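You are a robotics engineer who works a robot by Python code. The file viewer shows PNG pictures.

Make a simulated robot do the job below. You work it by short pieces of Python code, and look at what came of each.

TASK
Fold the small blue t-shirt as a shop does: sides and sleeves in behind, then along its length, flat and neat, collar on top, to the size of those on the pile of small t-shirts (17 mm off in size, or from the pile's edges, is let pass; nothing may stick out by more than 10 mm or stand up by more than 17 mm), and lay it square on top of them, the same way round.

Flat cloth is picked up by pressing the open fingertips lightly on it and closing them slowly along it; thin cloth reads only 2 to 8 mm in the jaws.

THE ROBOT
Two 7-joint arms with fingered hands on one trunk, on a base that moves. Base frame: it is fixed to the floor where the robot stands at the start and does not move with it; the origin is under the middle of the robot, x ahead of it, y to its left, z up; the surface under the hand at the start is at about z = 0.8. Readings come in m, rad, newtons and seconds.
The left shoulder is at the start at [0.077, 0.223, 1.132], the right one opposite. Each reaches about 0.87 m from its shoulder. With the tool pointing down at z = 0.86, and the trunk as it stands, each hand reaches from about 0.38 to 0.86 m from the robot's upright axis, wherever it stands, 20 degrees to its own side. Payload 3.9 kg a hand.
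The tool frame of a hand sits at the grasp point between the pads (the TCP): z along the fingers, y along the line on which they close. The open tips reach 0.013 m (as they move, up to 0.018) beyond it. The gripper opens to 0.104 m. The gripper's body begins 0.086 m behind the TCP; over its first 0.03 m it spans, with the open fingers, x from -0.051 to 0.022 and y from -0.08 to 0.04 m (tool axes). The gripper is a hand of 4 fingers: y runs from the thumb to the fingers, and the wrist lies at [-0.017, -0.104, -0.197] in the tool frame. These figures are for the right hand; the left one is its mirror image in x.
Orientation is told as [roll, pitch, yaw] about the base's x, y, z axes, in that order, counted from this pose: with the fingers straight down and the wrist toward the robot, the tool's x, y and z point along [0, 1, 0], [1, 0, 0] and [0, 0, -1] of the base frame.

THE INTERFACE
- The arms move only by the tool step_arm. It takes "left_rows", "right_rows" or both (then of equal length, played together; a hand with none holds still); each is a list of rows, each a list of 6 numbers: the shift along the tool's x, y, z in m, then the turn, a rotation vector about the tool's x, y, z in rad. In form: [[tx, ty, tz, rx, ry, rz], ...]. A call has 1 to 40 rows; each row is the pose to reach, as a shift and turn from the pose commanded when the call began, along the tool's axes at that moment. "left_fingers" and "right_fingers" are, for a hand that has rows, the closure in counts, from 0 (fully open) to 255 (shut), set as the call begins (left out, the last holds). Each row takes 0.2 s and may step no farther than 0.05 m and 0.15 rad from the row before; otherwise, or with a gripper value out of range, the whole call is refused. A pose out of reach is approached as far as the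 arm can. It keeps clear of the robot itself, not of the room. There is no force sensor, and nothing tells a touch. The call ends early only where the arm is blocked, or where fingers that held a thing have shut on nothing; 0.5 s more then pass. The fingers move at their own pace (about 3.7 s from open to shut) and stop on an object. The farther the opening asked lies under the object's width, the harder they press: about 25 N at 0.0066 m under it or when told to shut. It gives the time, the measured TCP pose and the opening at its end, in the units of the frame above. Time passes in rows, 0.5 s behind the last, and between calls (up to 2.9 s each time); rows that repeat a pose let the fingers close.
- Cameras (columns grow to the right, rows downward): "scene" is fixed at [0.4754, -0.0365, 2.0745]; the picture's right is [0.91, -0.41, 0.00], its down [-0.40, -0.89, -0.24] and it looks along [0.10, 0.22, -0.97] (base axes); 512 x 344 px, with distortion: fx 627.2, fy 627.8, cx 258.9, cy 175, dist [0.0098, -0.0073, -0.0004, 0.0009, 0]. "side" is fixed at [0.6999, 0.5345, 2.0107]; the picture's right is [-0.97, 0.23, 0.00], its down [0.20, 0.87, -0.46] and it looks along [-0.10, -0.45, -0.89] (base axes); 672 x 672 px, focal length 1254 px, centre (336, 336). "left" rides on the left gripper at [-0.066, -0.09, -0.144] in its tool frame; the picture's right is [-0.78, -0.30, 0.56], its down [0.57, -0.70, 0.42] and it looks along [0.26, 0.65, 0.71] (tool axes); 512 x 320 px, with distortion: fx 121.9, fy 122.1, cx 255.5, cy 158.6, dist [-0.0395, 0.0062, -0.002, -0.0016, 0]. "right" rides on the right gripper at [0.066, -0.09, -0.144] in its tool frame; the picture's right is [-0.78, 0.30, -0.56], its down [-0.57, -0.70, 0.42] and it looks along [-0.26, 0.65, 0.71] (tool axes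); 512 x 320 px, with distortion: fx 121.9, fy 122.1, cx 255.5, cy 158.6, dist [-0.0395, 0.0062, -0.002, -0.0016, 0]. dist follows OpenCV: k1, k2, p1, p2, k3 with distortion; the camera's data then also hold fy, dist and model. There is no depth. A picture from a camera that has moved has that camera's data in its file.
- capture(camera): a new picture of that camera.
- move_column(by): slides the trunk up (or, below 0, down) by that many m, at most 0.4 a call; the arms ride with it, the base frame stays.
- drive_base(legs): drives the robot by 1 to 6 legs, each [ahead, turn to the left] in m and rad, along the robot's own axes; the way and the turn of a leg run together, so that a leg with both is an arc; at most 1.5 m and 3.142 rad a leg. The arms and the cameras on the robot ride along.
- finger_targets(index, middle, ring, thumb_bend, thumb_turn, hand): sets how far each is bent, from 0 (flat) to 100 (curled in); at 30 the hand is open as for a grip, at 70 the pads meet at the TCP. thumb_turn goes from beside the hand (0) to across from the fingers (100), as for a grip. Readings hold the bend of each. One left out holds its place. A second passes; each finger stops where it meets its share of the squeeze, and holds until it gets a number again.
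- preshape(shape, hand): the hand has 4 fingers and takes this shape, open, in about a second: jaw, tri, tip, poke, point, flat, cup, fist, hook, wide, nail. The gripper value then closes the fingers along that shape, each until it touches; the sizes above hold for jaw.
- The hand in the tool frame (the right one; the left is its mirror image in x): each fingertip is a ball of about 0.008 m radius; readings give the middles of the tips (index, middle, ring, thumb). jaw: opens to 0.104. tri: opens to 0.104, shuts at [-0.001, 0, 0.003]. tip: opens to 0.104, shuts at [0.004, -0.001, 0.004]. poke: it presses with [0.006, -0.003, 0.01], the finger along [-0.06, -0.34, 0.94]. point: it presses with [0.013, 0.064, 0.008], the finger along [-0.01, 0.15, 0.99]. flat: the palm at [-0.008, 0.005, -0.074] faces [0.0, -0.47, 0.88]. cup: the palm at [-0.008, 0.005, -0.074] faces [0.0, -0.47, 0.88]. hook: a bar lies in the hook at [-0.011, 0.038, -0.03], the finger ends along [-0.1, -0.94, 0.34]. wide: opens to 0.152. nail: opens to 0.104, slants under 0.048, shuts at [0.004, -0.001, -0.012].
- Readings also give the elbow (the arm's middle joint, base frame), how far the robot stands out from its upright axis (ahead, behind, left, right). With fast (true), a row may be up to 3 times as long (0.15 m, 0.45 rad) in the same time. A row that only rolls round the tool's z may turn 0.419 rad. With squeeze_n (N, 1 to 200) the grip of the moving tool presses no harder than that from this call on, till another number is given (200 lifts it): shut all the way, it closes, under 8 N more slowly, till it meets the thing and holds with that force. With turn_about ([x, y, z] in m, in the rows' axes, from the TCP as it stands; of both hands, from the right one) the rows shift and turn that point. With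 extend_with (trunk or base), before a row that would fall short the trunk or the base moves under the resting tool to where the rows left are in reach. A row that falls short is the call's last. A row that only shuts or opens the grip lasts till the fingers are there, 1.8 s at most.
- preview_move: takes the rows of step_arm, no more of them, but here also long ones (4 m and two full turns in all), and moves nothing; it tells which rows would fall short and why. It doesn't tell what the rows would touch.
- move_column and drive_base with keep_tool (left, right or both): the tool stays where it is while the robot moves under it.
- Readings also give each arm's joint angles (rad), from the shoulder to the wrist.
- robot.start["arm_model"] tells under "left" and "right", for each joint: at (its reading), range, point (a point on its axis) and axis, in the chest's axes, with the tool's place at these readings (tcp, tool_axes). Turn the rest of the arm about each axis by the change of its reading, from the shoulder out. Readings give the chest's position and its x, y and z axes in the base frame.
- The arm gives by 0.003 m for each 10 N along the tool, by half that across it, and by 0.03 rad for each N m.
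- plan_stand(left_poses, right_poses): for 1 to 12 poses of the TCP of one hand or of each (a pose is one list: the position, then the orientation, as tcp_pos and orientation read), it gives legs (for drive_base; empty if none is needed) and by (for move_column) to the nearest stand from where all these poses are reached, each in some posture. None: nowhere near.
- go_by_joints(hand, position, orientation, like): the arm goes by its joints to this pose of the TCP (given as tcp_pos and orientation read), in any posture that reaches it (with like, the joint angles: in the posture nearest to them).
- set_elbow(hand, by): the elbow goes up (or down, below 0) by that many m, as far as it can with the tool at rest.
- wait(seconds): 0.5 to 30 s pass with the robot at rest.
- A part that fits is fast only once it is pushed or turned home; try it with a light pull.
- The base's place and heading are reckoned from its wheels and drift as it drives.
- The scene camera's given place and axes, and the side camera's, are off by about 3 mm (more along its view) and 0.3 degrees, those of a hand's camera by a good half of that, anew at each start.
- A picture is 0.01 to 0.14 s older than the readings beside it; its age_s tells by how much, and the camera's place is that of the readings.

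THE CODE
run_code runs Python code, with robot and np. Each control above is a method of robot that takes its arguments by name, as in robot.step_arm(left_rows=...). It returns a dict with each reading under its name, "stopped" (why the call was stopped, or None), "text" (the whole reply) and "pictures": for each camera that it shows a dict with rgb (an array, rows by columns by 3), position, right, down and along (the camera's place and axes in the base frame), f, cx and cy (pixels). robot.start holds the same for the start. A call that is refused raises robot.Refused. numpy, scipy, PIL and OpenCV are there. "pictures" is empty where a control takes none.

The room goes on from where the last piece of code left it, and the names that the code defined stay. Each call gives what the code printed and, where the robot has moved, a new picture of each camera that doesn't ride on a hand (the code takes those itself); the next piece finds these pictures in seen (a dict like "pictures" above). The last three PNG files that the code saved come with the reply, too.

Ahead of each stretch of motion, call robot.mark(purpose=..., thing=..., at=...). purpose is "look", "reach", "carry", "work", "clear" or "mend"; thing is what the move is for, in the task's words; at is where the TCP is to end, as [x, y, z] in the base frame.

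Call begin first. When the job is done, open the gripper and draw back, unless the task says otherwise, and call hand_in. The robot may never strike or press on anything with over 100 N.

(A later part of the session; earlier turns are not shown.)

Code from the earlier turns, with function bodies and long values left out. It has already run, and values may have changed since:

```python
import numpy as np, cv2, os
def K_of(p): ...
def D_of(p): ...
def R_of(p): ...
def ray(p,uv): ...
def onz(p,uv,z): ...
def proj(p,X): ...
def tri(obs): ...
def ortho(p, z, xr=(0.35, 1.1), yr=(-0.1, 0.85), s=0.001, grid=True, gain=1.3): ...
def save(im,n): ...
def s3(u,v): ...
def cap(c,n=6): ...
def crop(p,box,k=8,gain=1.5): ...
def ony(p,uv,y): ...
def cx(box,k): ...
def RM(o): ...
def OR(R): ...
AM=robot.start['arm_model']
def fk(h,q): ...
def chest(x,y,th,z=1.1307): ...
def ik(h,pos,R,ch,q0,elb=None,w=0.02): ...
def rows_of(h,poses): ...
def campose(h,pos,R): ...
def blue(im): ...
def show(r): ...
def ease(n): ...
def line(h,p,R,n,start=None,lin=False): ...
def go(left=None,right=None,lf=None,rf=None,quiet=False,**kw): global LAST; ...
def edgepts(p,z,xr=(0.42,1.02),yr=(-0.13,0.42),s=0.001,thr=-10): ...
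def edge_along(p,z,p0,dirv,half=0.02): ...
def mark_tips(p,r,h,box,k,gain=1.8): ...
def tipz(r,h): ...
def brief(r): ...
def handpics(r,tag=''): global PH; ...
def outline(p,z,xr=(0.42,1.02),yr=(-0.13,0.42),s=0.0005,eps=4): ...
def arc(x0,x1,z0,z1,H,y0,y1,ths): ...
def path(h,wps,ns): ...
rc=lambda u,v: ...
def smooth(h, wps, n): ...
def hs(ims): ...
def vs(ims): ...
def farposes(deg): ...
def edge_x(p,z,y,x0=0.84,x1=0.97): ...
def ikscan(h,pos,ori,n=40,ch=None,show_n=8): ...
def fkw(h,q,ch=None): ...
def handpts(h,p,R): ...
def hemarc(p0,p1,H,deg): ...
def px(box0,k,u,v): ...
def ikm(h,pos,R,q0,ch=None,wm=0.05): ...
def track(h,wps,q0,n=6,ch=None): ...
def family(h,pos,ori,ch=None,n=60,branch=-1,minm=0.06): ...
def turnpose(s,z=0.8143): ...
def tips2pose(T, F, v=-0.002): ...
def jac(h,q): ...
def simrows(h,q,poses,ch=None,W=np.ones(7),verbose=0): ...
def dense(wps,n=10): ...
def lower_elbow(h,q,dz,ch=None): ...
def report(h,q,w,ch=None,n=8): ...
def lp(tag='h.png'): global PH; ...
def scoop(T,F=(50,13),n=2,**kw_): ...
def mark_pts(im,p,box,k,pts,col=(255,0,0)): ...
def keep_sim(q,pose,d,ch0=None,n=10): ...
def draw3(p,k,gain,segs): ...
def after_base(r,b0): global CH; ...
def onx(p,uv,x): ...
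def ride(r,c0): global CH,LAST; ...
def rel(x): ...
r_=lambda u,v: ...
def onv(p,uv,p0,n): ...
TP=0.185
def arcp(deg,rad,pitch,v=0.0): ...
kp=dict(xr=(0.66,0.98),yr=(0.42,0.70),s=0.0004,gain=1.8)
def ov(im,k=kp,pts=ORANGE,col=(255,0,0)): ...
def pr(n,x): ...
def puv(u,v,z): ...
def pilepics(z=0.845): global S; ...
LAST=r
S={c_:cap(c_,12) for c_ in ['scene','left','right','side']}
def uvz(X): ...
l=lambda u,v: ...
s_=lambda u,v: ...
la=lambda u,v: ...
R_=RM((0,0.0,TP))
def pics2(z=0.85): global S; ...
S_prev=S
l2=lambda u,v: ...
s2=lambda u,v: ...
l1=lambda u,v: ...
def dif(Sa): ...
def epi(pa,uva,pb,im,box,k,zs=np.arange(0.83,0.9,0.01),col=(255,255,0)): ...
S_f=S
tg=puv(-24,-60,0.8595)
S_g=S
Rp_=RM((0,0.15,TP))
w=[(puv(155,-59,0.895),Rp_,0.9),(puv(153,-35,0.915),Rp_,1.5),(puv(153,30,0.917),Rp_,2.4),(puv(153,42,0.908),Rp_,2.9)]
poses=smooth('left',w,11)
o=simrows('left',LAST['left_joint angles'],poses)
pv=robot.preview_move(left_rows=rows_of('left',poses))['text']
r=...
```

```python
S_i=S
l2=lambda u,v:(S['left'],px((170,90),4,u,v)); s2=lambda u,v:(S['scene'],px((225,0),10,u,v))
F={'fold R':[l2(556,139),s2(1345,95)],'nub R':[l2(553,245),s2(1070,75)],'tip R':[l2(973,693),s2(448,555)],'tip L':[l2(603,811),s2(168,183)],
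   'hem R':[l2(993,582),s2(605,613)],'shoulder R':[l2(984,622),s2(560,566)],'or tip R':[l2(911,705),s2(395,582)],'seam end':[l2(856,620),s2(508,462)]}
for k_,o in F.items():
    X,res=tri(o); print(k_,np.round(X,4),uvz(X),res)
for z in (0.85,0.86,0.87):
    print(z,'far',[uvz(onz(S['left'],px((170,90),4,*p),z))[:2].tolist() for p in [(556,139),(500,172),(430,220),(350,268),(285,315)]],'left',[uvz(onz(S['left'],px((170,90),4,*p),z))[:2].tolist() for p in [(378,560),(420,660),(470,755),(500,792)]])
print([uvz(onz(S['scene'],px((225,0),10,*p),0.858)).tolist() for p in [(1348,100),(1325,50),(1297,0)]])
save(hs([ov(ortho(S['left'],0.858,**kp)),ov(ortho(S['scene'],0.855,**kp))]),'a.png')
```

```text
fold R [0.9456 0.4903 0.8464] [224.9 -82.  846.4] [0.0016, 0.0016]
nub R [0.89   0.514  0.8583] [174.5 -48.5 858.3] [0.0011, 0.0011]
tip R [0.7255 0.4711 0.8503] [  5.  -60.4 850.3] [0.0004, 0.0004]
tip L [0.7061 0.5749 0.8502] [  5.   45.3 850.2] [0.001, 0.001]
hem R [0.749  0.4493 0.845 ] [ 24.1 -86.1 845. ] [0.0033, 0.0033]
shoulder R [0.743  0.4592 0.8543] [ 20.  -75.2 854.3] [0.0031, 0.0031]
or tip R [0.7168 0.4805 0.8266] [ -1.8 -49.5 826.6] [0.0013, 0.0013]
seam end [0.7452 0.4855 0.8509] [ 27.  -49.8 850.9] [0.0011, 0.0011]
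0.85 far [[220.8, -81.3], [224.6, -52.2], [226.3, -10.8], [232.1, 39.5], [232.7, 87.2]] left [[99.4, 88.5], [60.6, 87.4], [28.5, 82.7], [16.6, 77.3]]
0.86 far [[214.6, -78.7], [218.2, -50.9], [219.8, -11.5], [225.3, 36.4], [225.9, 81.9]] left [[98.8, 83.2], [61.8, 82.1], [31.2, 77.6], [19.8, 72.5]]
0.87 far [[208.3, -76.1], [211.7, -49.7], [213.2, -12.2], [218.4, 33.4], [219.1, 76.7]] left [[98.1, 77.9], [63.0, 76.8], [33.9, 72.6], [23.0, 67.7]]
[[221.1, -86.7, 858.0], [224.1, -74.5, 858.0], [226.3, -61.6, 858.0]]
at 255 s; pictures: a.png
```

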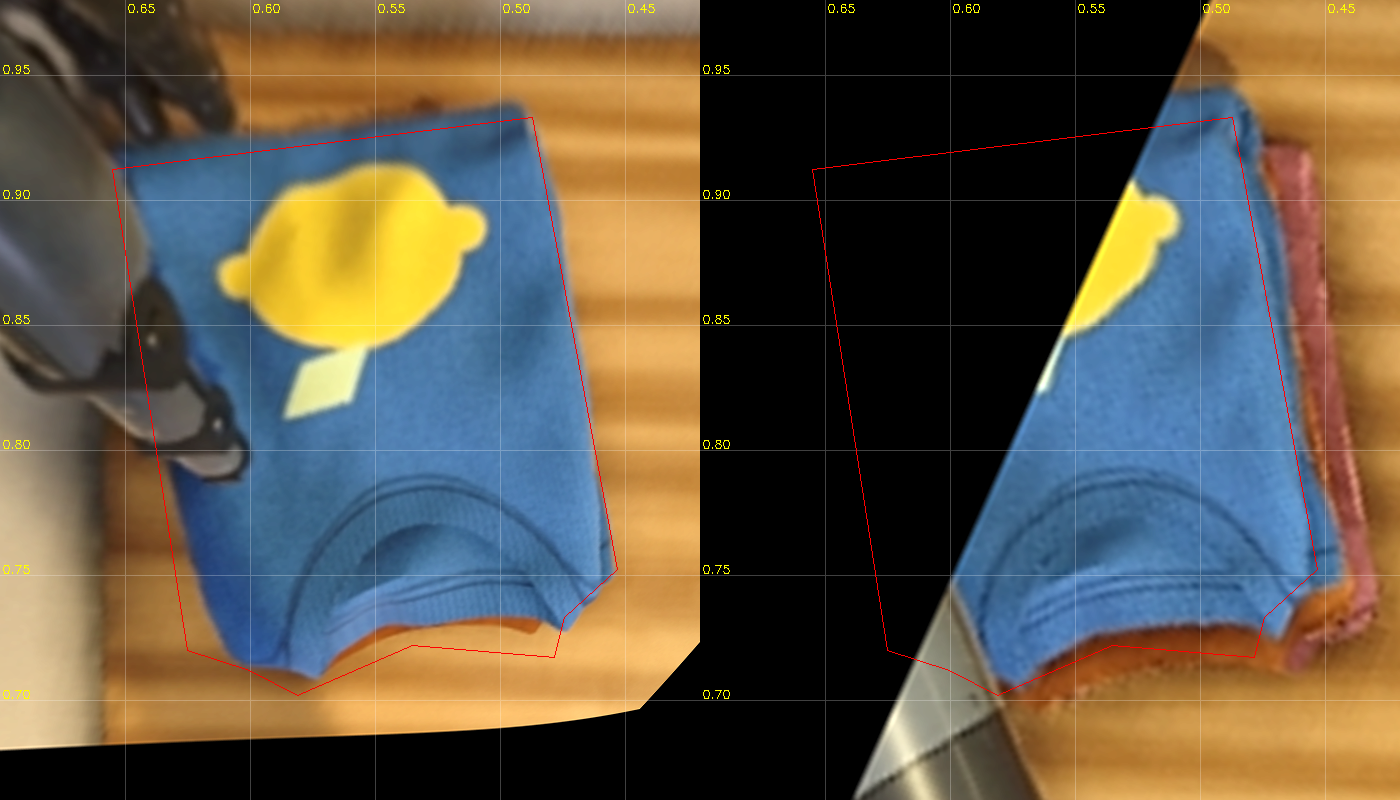

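```python
w=[(puv(157,53,0.896),Rp_,0.6),(puv(157,53,0.863),Rp_,1.8)]
poses=smooth('left',w,8)
pv=robot.preview_move(left_rows=rows_of('left',poses))['text']; print(pv)
if 'every row' in pv:
    robot.mark(purpose='work',thing='small blue t-shirt',at=list(map(float,w[-1][0])))
    r=go(left=poses,quiet=True); brief(r); print(r['left_elbow'])
    pics2(); dif(S_i)
    save(crop(S['left'],(170,60,512,290),4,1.8),'b.png')
```

```text
every row is in reach
left fingertips at the last pose, as now bent (base frame): [[0.913, 0.607, 0.854], [0.91, 0.629, 0.853], [0.906, 0.653, 0.857], [0.801, 0.598, 0.871]]
l cmd [0.8541 0.6105 0.863 ] err [ 3.  -1.9  3. ] ori [0.002, 0.14, 0.183] op 0.0929 tips y,z [[56.1, 57.1, 57.1, -56.8], [3.2, 3.9, 0.9, 1.0]]
r cmd [0.6665 0.0495 0.9112] err [ 1.6  0.2 -1.1] ori [-0.002, -0.152, 1.597] op 0.0227 tips y,z [[18.7, 19.1, 19.6, -20.5], [4.4, 3.9, -0.4, 2.8]]
[0.4741, 0.4559, 1.003]
at 257 s; pictures: scene, side, c.png, a.png, b.png
```

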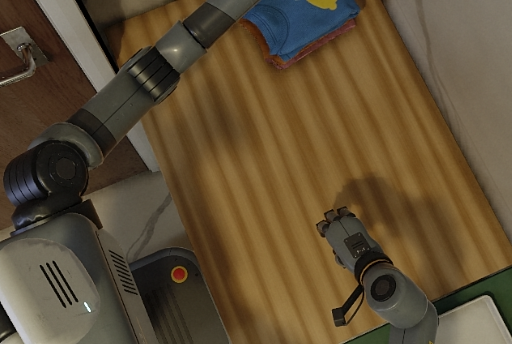

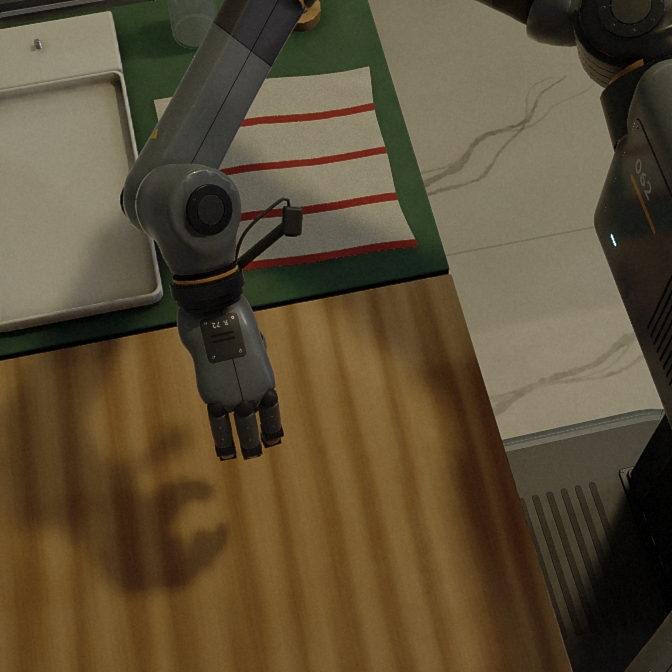

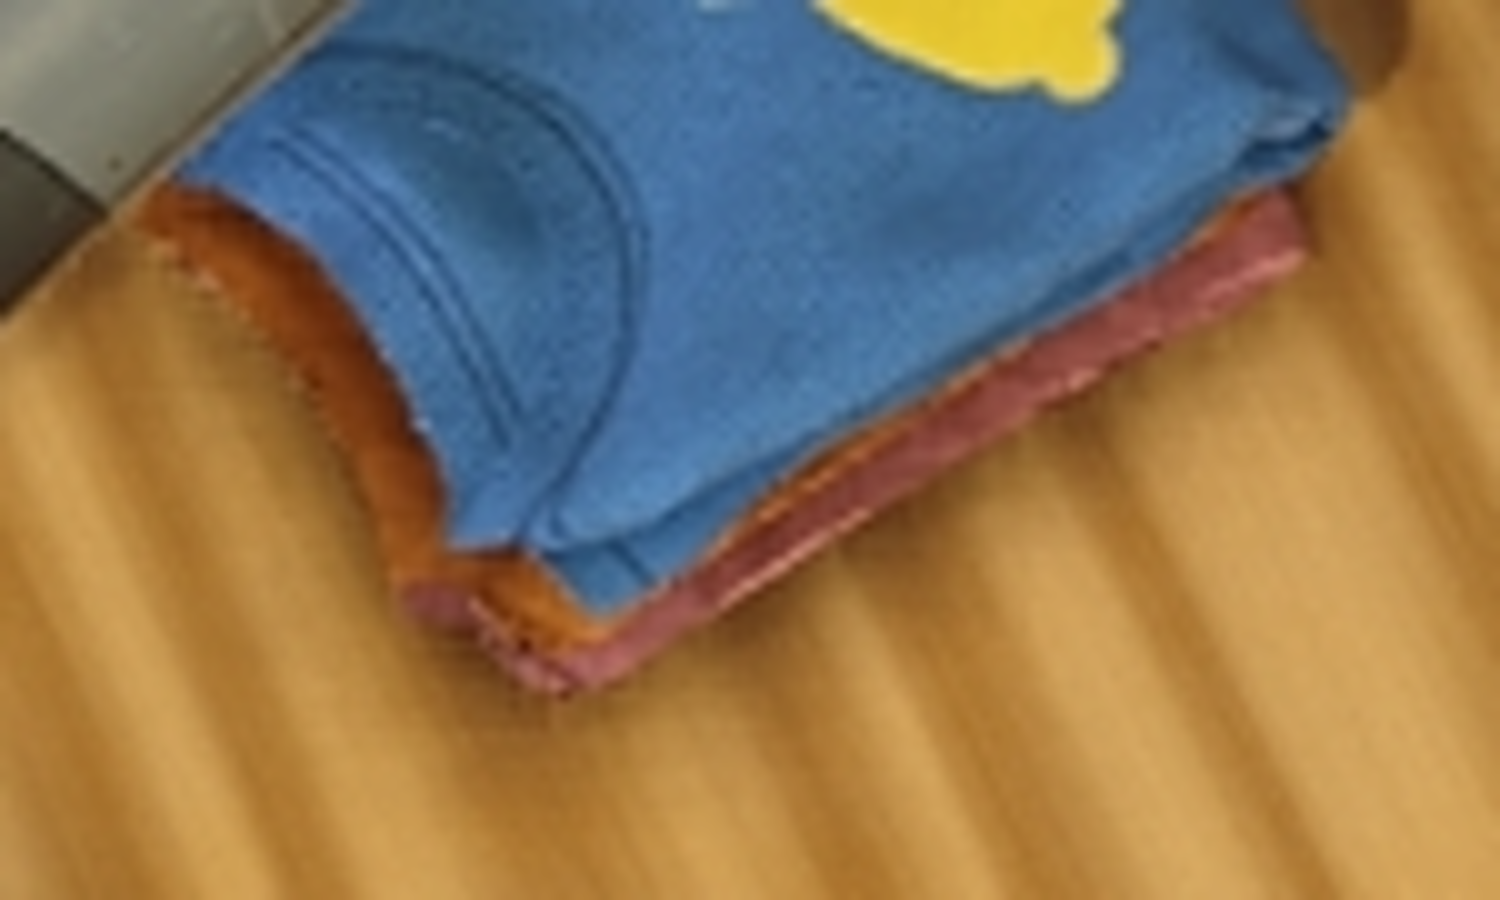

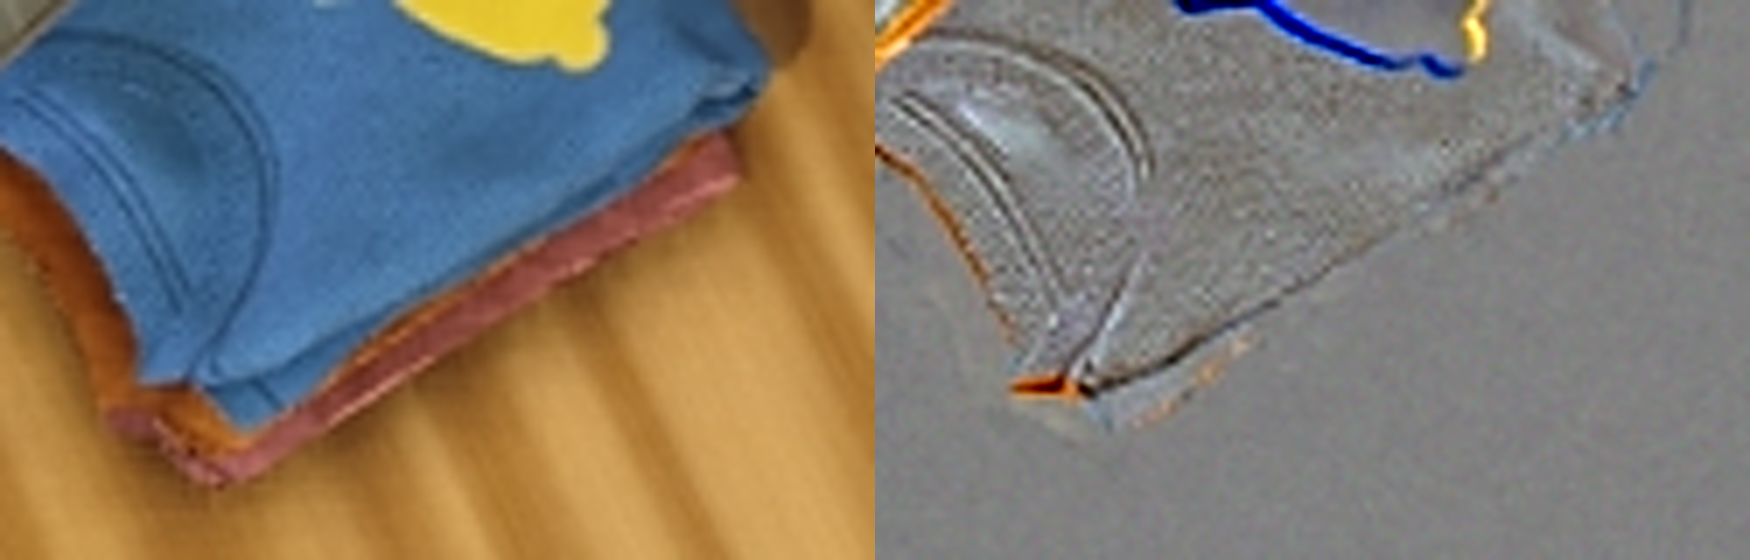

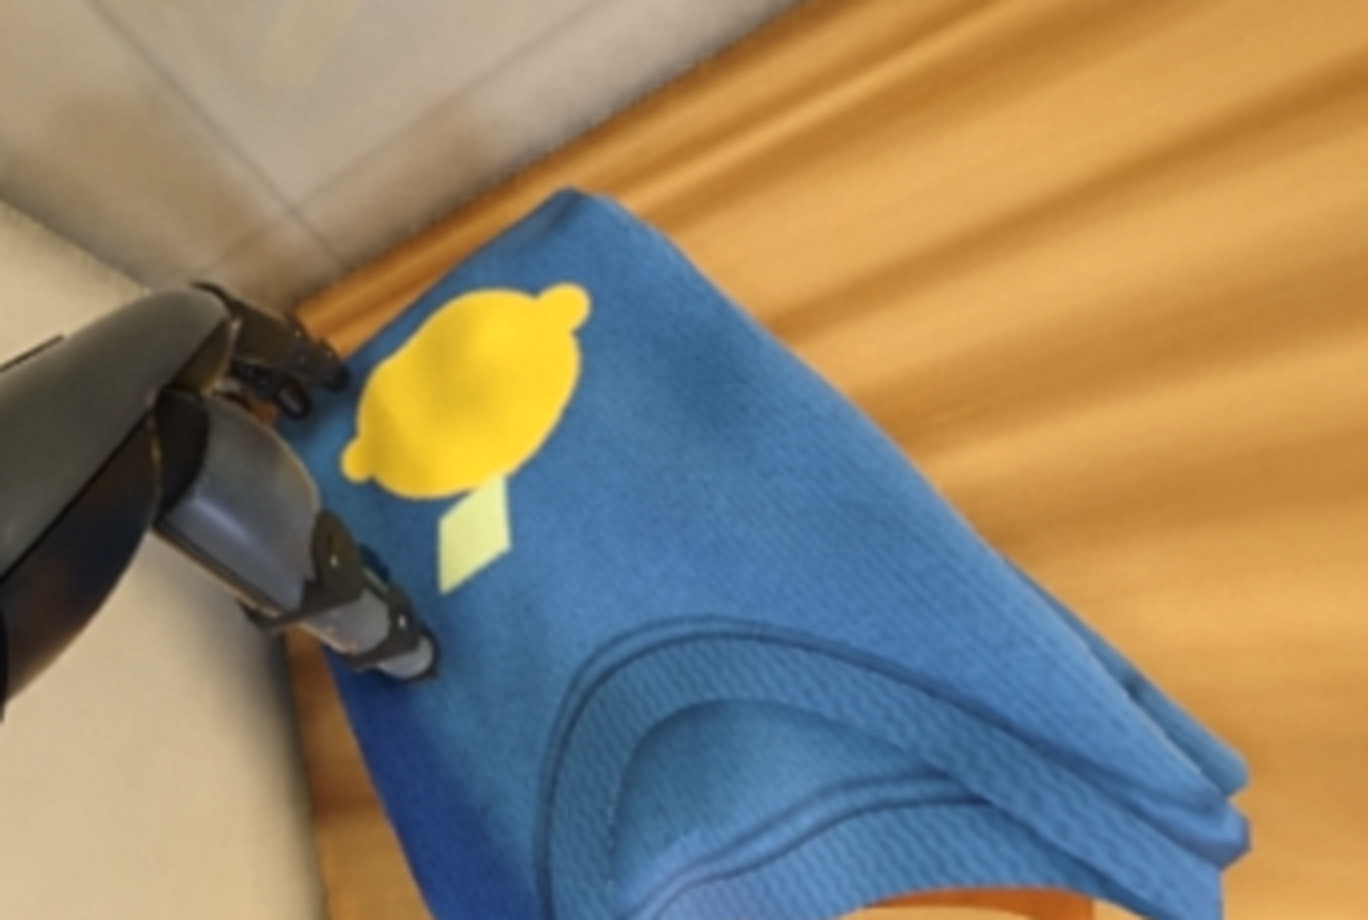

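```python
robot.mark(purpose='work',thing='small blue t-shirt',at=list(map(float,puv(157,53,0.8605))))
r=go(left=line('left',puv(157,53,0.8605),Rp_,2,lin=True),quiet=True); brief(r)
# plan the way to the right shoulder, closing line across the side fold
q0=np.array(r['left_joint angles'])
print(np.round(np.array(AM['left']['range']),2).tolist())
for yaw in (1.2,1.4,1.6,1.755):
    Ry=RM((0,0,yaw))
    w=[(puv(157,53,0.90),Rp_,0.8),(puv(150,-20,0.95),RM((0,0.1,0.5)),2.0),(puv(60,-66,0.90),Ry,4.0),(puv(55,-66,0.86),Ry,5.0)]
    poses=smooth('left',w,25); o=simrows('left',q0,poses)
    print(yaw,np.round(o[-1][0],2),np.round(o[-1][1],3),'maxy',round(max(e[1] for _,e in o),3), robot.preview_move(left_rows=rows_of('left',poses))['text'][:200])
```

```text
l cmd [0.8541 0.6105 0.8605] err [ 4.1 -1.9  3.6] ori [0.002, 0.138, 0.183] op 0.0925 tips y,z [[56.1, 57.1, 57.1, -56.8], [3.2, 3.9, 0.9, 1.0]]
r cmd [0.6665 0.0495 0.9112] err [ 1.6  0.2 -1.1] ori [-0.002, -0.152, 1.597] op 0.0227 tips y,z [[18.7, 19.1, 19.6, -20.5], [4.4, 3.9, -0.4, 2.8]]
[[-1.15, 2.97], [-0.4, 2.57], [-2.57, 2.57], [0.03, 2.51], [-2.86, 2.86], [-2.01, 2.01], [-3.0, 3.0]]
1.2 [ 0.43  0.33 -0.03  1.62 -0.28 -1.82  1.15] [0.414 0.381 0.9  ] maxy 0.46 every row is in reach
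left fingertips at the last pose, as now bent (base frame): [[0.81, 0.521, 0.859], [0.789, 0.53, 0.858], [0.766, 0.539, 0.862], [0.757, 0.42, 0.86]]
1.4 [ 0.49  0.3  -0.03  1.53 -0.34 -1.91  1.31] [0.429 0.371 0.907] maxy 0.46 every row is in reach
left fingertips at the last pose, as now bent (base frame): [[0.8, 0.526, 0.859], [0.777, 0.531, 0.858], [0.753, 0.535, 0.862], [0.768, 0.417, 0.86]]
1.6 [ 0.56  0.28 -0.02  1.43 -0.39 -1.99  1.47] [0.446 0.361 0.917] maxy 0.46 every row is in reach
left fingertips at the last pose, as now bent (base frame): [[0.789, 0.529, 0.859], [0.766, 0.53, 0.858], [0.742, 0.529, 0.862], [0.779, 0.416, 0.86]]
1.755 [ 0.61  0.26 -0.    1.34 -0.41 -2.04  1.59] [0.459 0.354 0.925] maxy 0.46 every row is in reach
left fingertips at the last pose, as now bent (base frame): [[0.78, 0.53, 0.859], [0.757, 0.527, 0.858], [0.733, 0.523, 0.862], [0.788, 0.417, 0.86]]
at 258 s; pictures: scene, side
```

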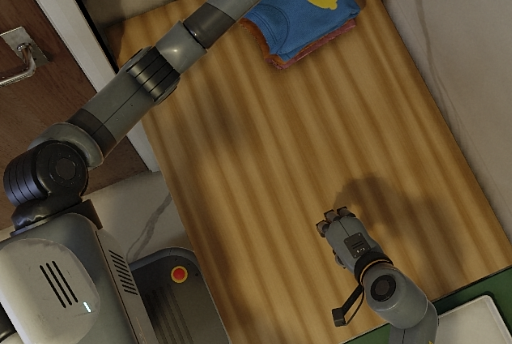

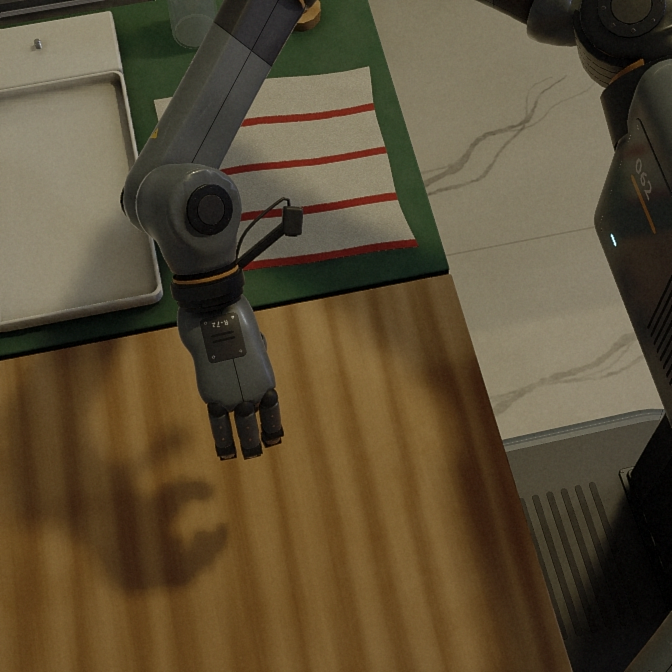

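```python
def camat(pos,R,ref=None):
    ref=ref or S['left']; p=dict(ref)
    R0_=RM(LAST['left_orientation']); p0=np.array(LAST['left_tcp_pos'])
    T=R@R0_.T
    p['position']=pos+T@(np.array(ref['position'])-p0)
    for k_ in ('right','down','along'): p[k_]=T@np.array(ref[k_])
    return p
pts=np.array([puv(228,-82,0.85),puv(230,0,0.85),puv(232,85,0.85),puv(120,88,0.85),puv(20,88,0.85),puv(5,-60,0.85)])
ims=[]
for (u,v,z,pi,yaw) in [(170,10,0.96,0.1,0.7),(170,-30,0.96,0.1,1.0),(150,0,0.99,0.0,1.0),(140,-20,0.98,0.0,1.4),(190,20,0.98,0.1,0.5),(110,-50,0.95,0,1.4)]:
    c=camat(puv(u,v,z),RM((0,pi,yaw))); q=proj(c,pts)
    im=crop(S_prev['left'],(130,60,430,320),2,1.6)
    for a in q: cv2.circle(im,(int((a[0]-130)*2),int((a[1]-60)*2)),5,(255,0,0),-1)
    cv2.putText(im,str((u,v,z,pi,yaw))+' cam '+str(uvz(c['position'])),(5,20),0,0.5,(255,255,255),1)
    ims.append(im)
save(vs([hs(ims[:3]),hs(ims[3:])]),'a.png')
```

```text
at 258 s; pictures: a.png
```

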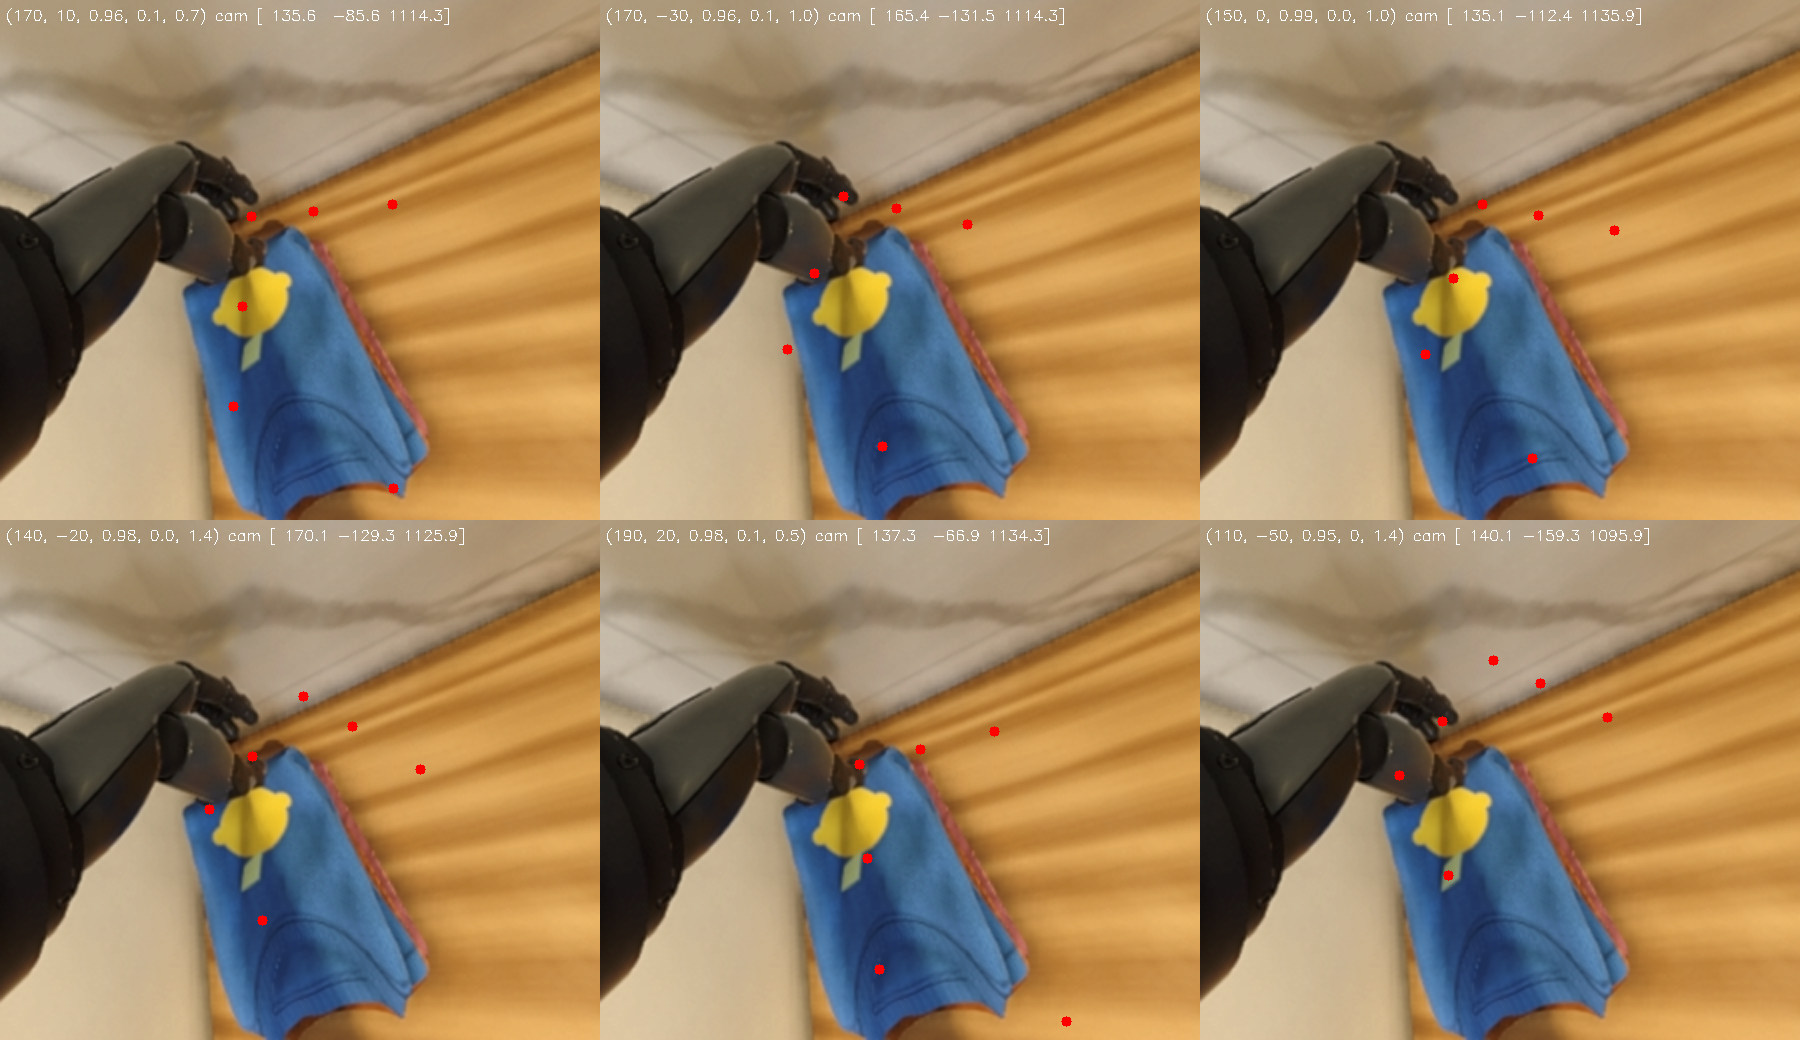

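```python
w=[(puv(157,53,0.892),Rp_,0.8),(puv(150,35,0.93),RM((0,0.1,0.45)),1.7),(puv(130,-2,0.955),RM((0,0,1.05)),3.0)]
poses=smooth('left',w,13)
o=simrows('left',LAST['left_joint angles'],poses); print(np.round(o[-1][0],2),o[-1][1],max(e[1] for _,e in o))
pv=robot.preview_move(left_rows=rows_of('left',poses))['text']; print(pv)
if 'every row' in pv:
    robot.mark(purpose='reach',thing='small blue t-shirt',at=list(map(float,w[-1][0])))
    r=go(left=poses,quiet=True); brief(r); print(r['left_elbow'])
    pics2(); S_j=S
    save(crop(S['left'],(190,100,400,310),5,1.8),'b.png')
    save(hs([ov(ortho(S['left'],0.853,**kp)),ov(ortho(S['scene'],0.853,**kp))]),'a.png')
```

```text
[ 0.72  0.52  0.06  1.36 -0.09 -1.74  0.9 ] [0.4773 0.4184 0.9738] 0.4588479005315066
every row is in reach
left fingertips at the last pose, as now bent (base frame): [[0.878, 0.592, 0.954], [0.859, 0.605, 0.953], [0.838, 0.617, 0.957], [0.811, 0.5, 0.955]]
l cmd [0.8376 0.5514 0.955 ] err [ 3.3 -1.7  2.1] ori [-0.005, -0.003, 1.051] op 0.094 tips y,z [[57.6, 57.1, 57.1, -56.8], [4.2, 3.9, 0.9, 1.0]]
r cmd [0.6665 0.0495 0.9112] err [ 1.9  0.3 -1.2] ori [-0.002, -0.152, 1.597] op 0.0227 tips y,z [[18.7, 19.1, 19.6, -20.5], [4.4, 3.9, -0.4, 2.8]]
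[0.4789, 0.4161, 0.975]
at 261 s; pictures: scene, side, c.png, b.png, a.png
```

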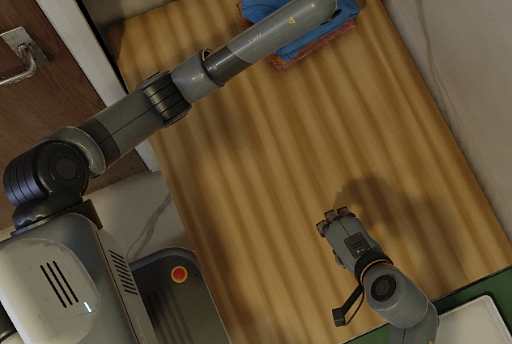

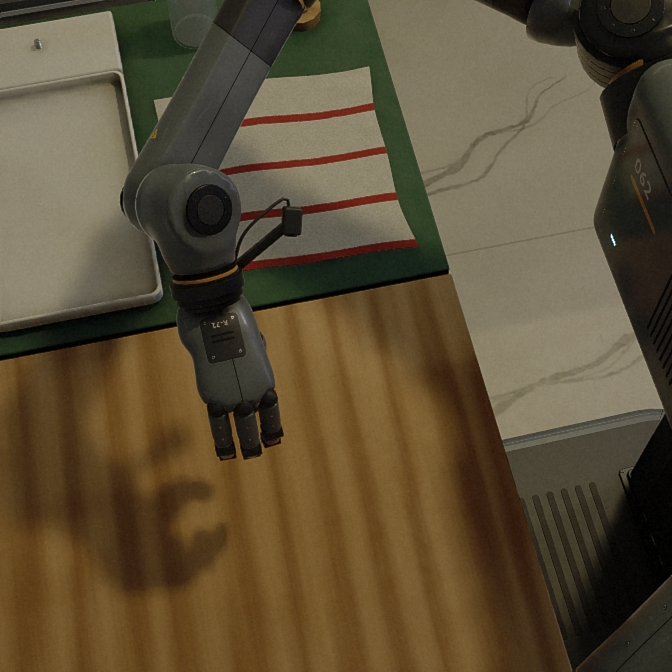

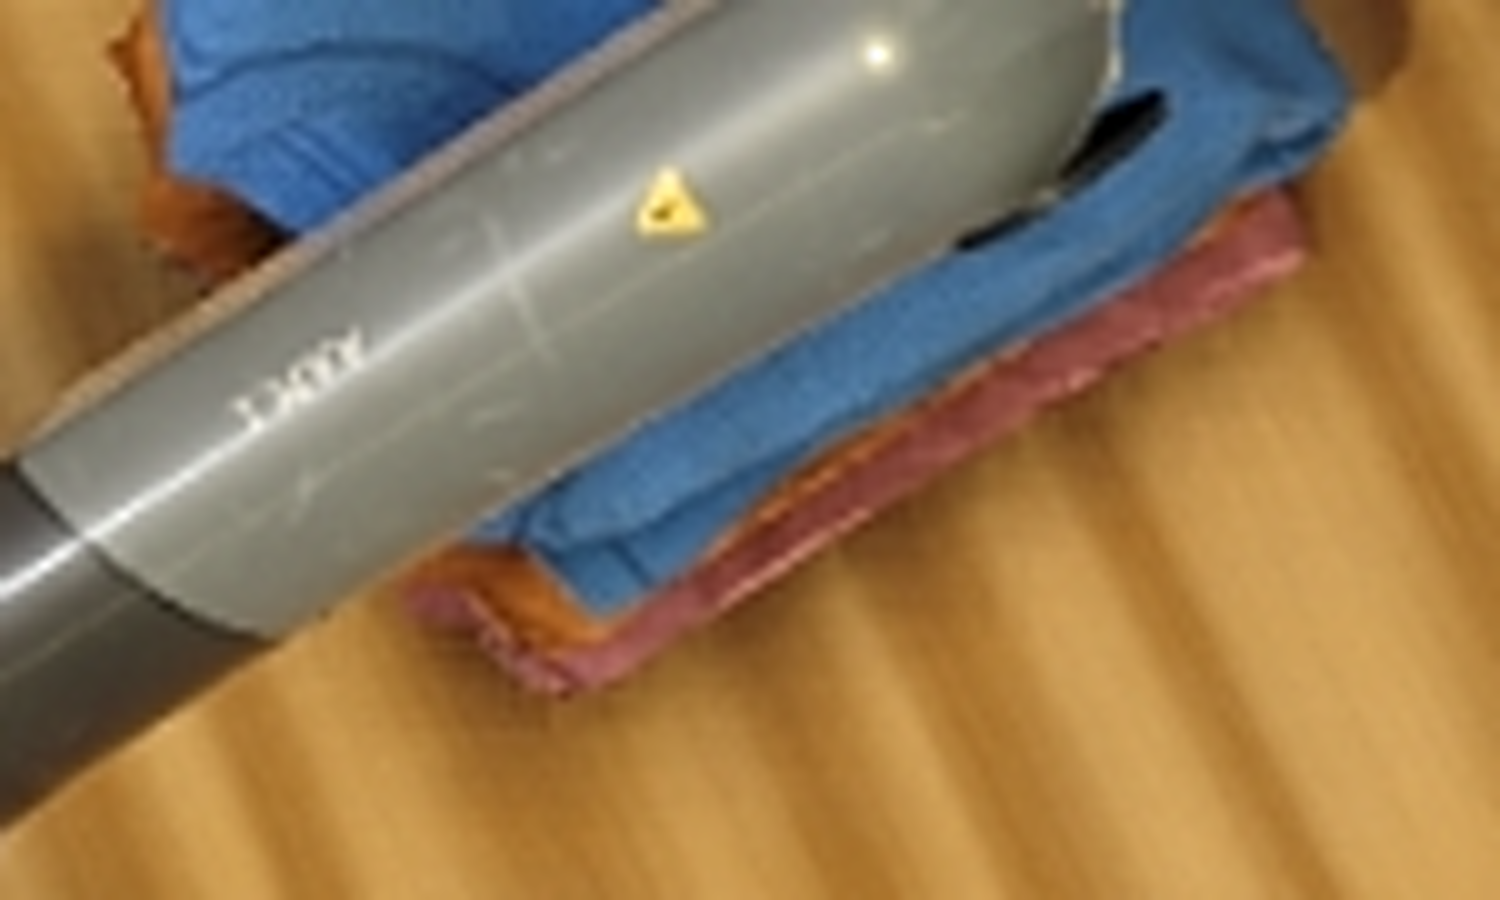

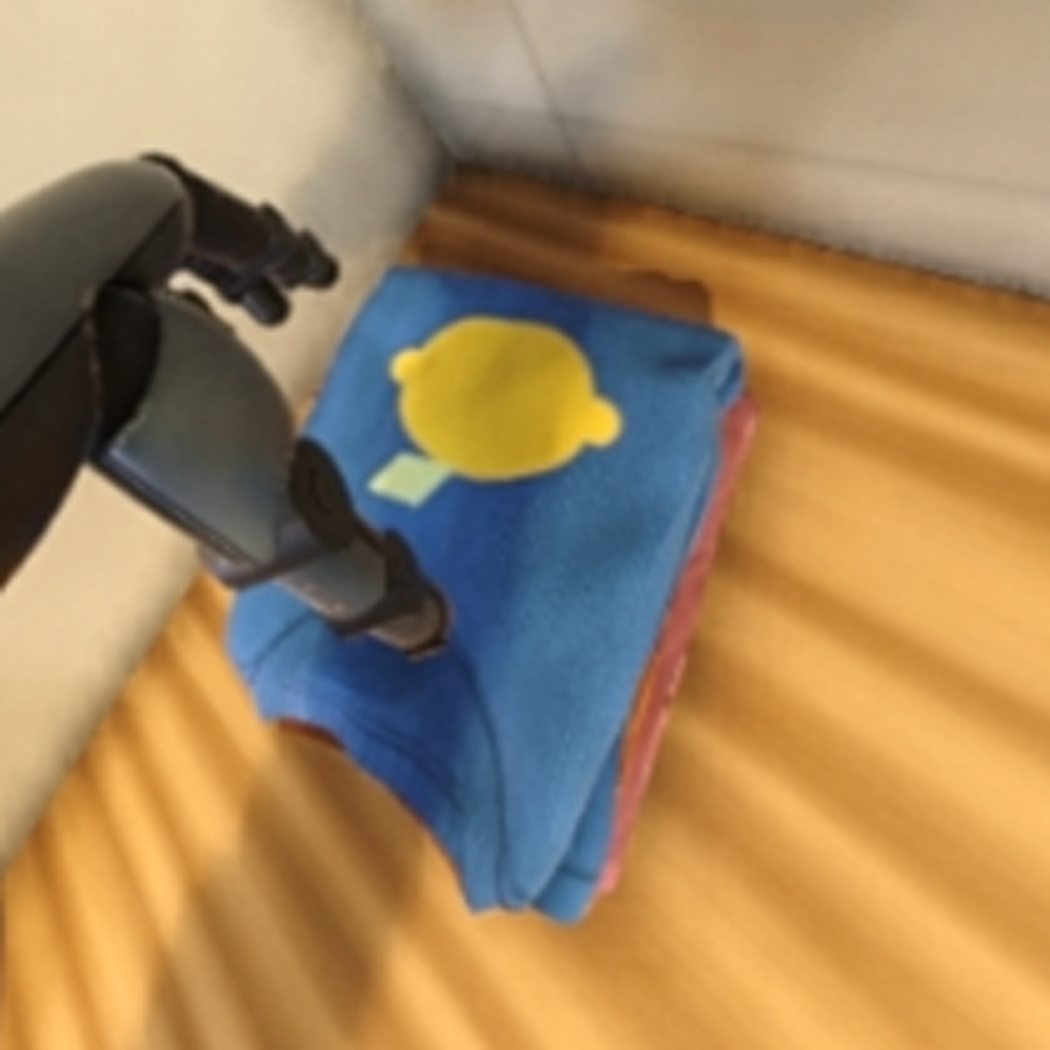

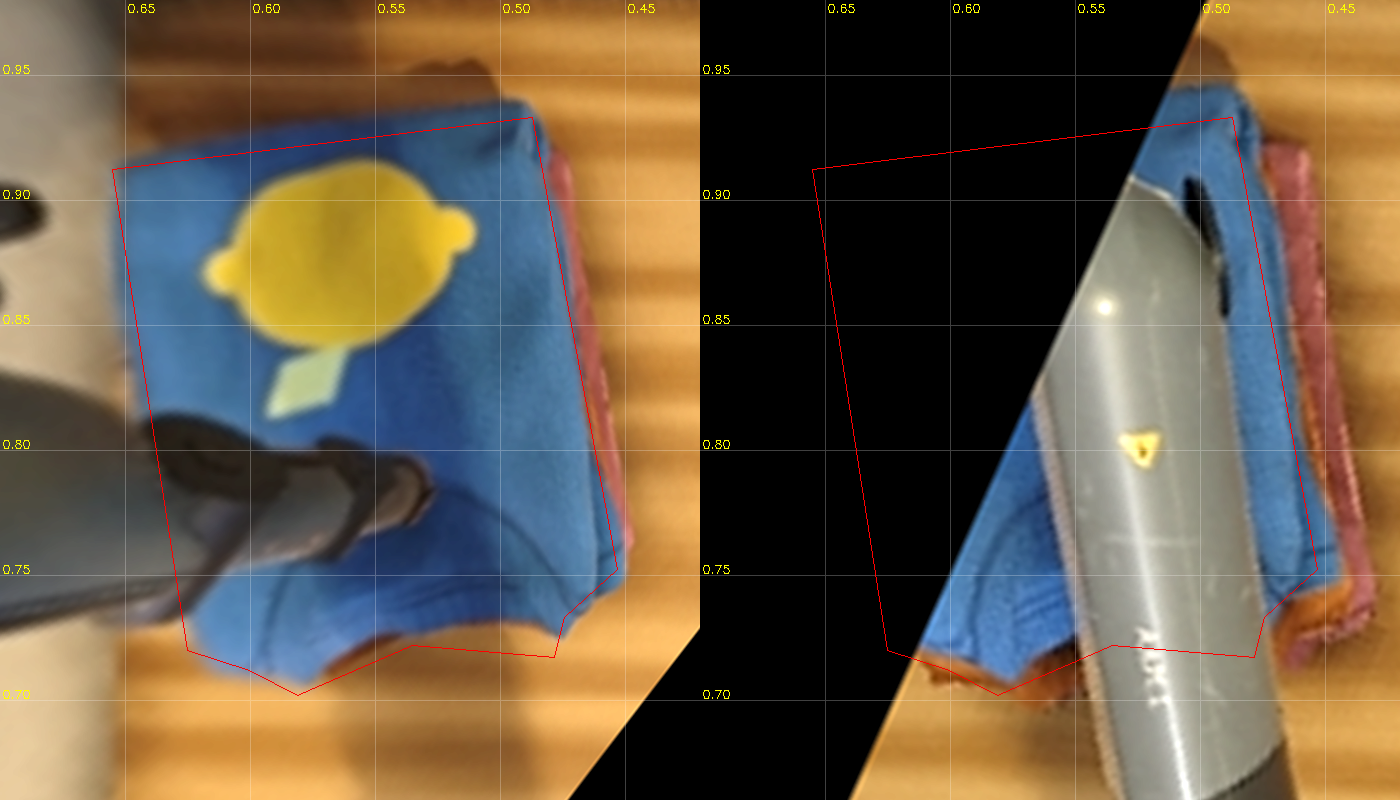

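```python
l3=lambda u,v:px((190,100),5,u,v)
for z in (0.848,0.852,0.856):
    print(z,'top edge',[uvz(onz(S['left'],l3(*p),z))[:2].tolist() for p in [(527,905),(560,855),(595,790),(620,735),(650,655)]])
    print('   scene',[uvz(onz(S['scene'],px((225,0),10,*p),z))[:2].tolist() for p in [(548,548),(600,541),(650,520),(700,490),(770,455)]])
for z in (0.838,0.842):
    print(z,'hem edge',[uvz(onz(S['left'],l3(*p),z))[:2].tolist() for p in [(578,922),(600,885),(612,830),(620,760)]])
    print('   scene',[uvz(onz(S['scene'],px((225,0),10,*p),z))[:2].tolist() for p in [(605,613),(655,590),(700,555),(750,510)]])
l2=lambda u,v:(S_i['left'],px((170,90),4,u,v))
for k_,o in {'nubR':[(S['left'],l3(600,425)),l2(553,245)],'nubL':[(S['left'],l3(408,368)),l2(383,365)],'leaf':[(S['left'],l3(369,486)),l2(458,477)],'foldR':[(S['left'],l3(735,335)),l2(556,139)],'hemR':[(S['left'],l3(578,922)),l2(993,582)]}.items():
    X,res=tri(o); print(k_,uvz(X),res)
print('far',[uvz(onz(S['left'],l3(*p),0.85))[:2].tolist() for p in [(735,335),(650,310),(550,285),(450,268),(390,268)]])
```

```text
0.848 top edge [[16.1, -70.1], [34.6, -74.5], [57.3, -78.4], [76.1, -80.5], [103.1, -82.0]]
   scene [[24.2, -70.5], [34.2, -75.5], [45.6, -77.6], [58.3, -78.0], [75.2, -79.9]]
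0.852 top edge [[17.7, -70.8], [35.9, -75.2], [58.3, -79.0], [76.8, -81.0], [103.4, -82.6]]
   scene [[23.0, -72.0], [33.0, -76.9], [44.4, -79.0], [57.0, -79.4], [73.9, -81.3]]
0.856 top edge [[19.4, -71.5], [37.3, -75.9], [59.4, -79.6], [77.5, -81.6], [103.7, -83.1]]
   scene [[21.9, -73.4], [31.8, -78.3], [43.2, -80.4], [55.8, -80.8], [72.5, -82.7]]
0.838 hem edge [[18.0, -83.5], [31.2, -86.3], [47.2, -84.9], [67.3, -81.2]]
   scene [[28.5, -86.0], [40.3, -87.8], [52.8, -86.7], [67.6, -84.3]]
0.842 hem edge [[19.6, -84.0], [32.6, -86.7], [48.4, -85.4], [68.1, -81.8]]
   scene [[27.3, -87.4], [39.1, -89.1], [51.6, -88.0], [66.3, -85.7]]
nubR [170.6 -47.9 864.3] [0.0003, 0.0003]
nubL [171.6  44.9 856.9] [0.0003, 0.0003]
leaf [113.1  36.  862.2] [0.0016, 0.0016]
foldR [219.6 -80.6 852.2] [0.0002, 0.0002]
hemR [ 20.9 -84.2 844.1] [0.0005, 0.0005]
far [[220.6, -80.2], [224.9, -48.8], [228.9, -4.6], [229.5, 49.0], [224.0, 85.2]]
at 261 s; pictures: none, as the robot has not moved
```

```python
Rs_=RM((0,-0.1,1.55))
w=[(puv(70,-52,0.915),RM((0,-0.08,1.45)),1.4),(puv(47.5,-65.5,0.885),Rs_,2.4),(puv(47.5,-65.5,0.8565),Rs_,3.6)]
poses=smooth('left',w,17)
o=simrows('left',LAST['left_joint angles'],poses); print(np.round(o[-1][0],2),o[-1][1],max(e[1] for _,e in o))
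pv=robot.preview_move(left_rows=rows_of('left',poses))['text']; print(pv)
def tips(r,h='left'):
    R=RM(r[h+'_orientation']); p=np.array(r[h+'_tcp_pos'])
    print('tcp',uvz(p),'tips',[uvz(p+R@np.array(t)).tolist() for t in r[h+'_fingertips']],'op',r[h+'_opening'])
if 'every row' in pv:
    robot.mark(purpose='reach',thing='small blue t-shirt',at=list(map(float,w[-1][0])))
    r=go(left=poses,lf=184,quiet=True); brief(r); tips(r)
    pics2(); S_k=S
    save(crop(S['left'],(200,90,380,250),6,1.8),'b.png')
```

```text
[ 0.5   0.28 -0.08  1.47 -0.46 -1.96  1.45] [0.4316 0.363  0.9061] 0.4110816451661595
every row is in reach
left fingertips at the last pose, as now bent (base frame): [[0.784, 0.529, 0.86], [0.761, 0.53, 0.86], [0.737, 0.53, 0.864], [0.769, 0.416, 0.851]]
l cmd [0.7682 0.4739 0.8565] err [ 2.8 -1.3  2.1] ori [-0.003, -0.098, 1.541] op 0.0292 tips y,z [[22.3, 22.8, 21.8, -22.8], [4.2, 4.1, 0.6, 3.3]]
r cmd [0.6665 0.0495 0.9112] err [ 1.7  0.4 -1.1] ori [-0.002, -0.152, 1.597] op 0.0227 tips y,z [[18.7, 19.1, 19.6, -20.5], [4.4, 3.9, -0.4, 2.8]]
tcp [ 50.  -67.2 858.6] tips [[63.5, -47.1, 856.6], [44.2, -42.3, 856.7], [24.1, -39.3, 860.0], [45.5, -89.2, 853.1]] op 0.0292
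at 265 s; pictures: scene, side, c.png, b.png
```

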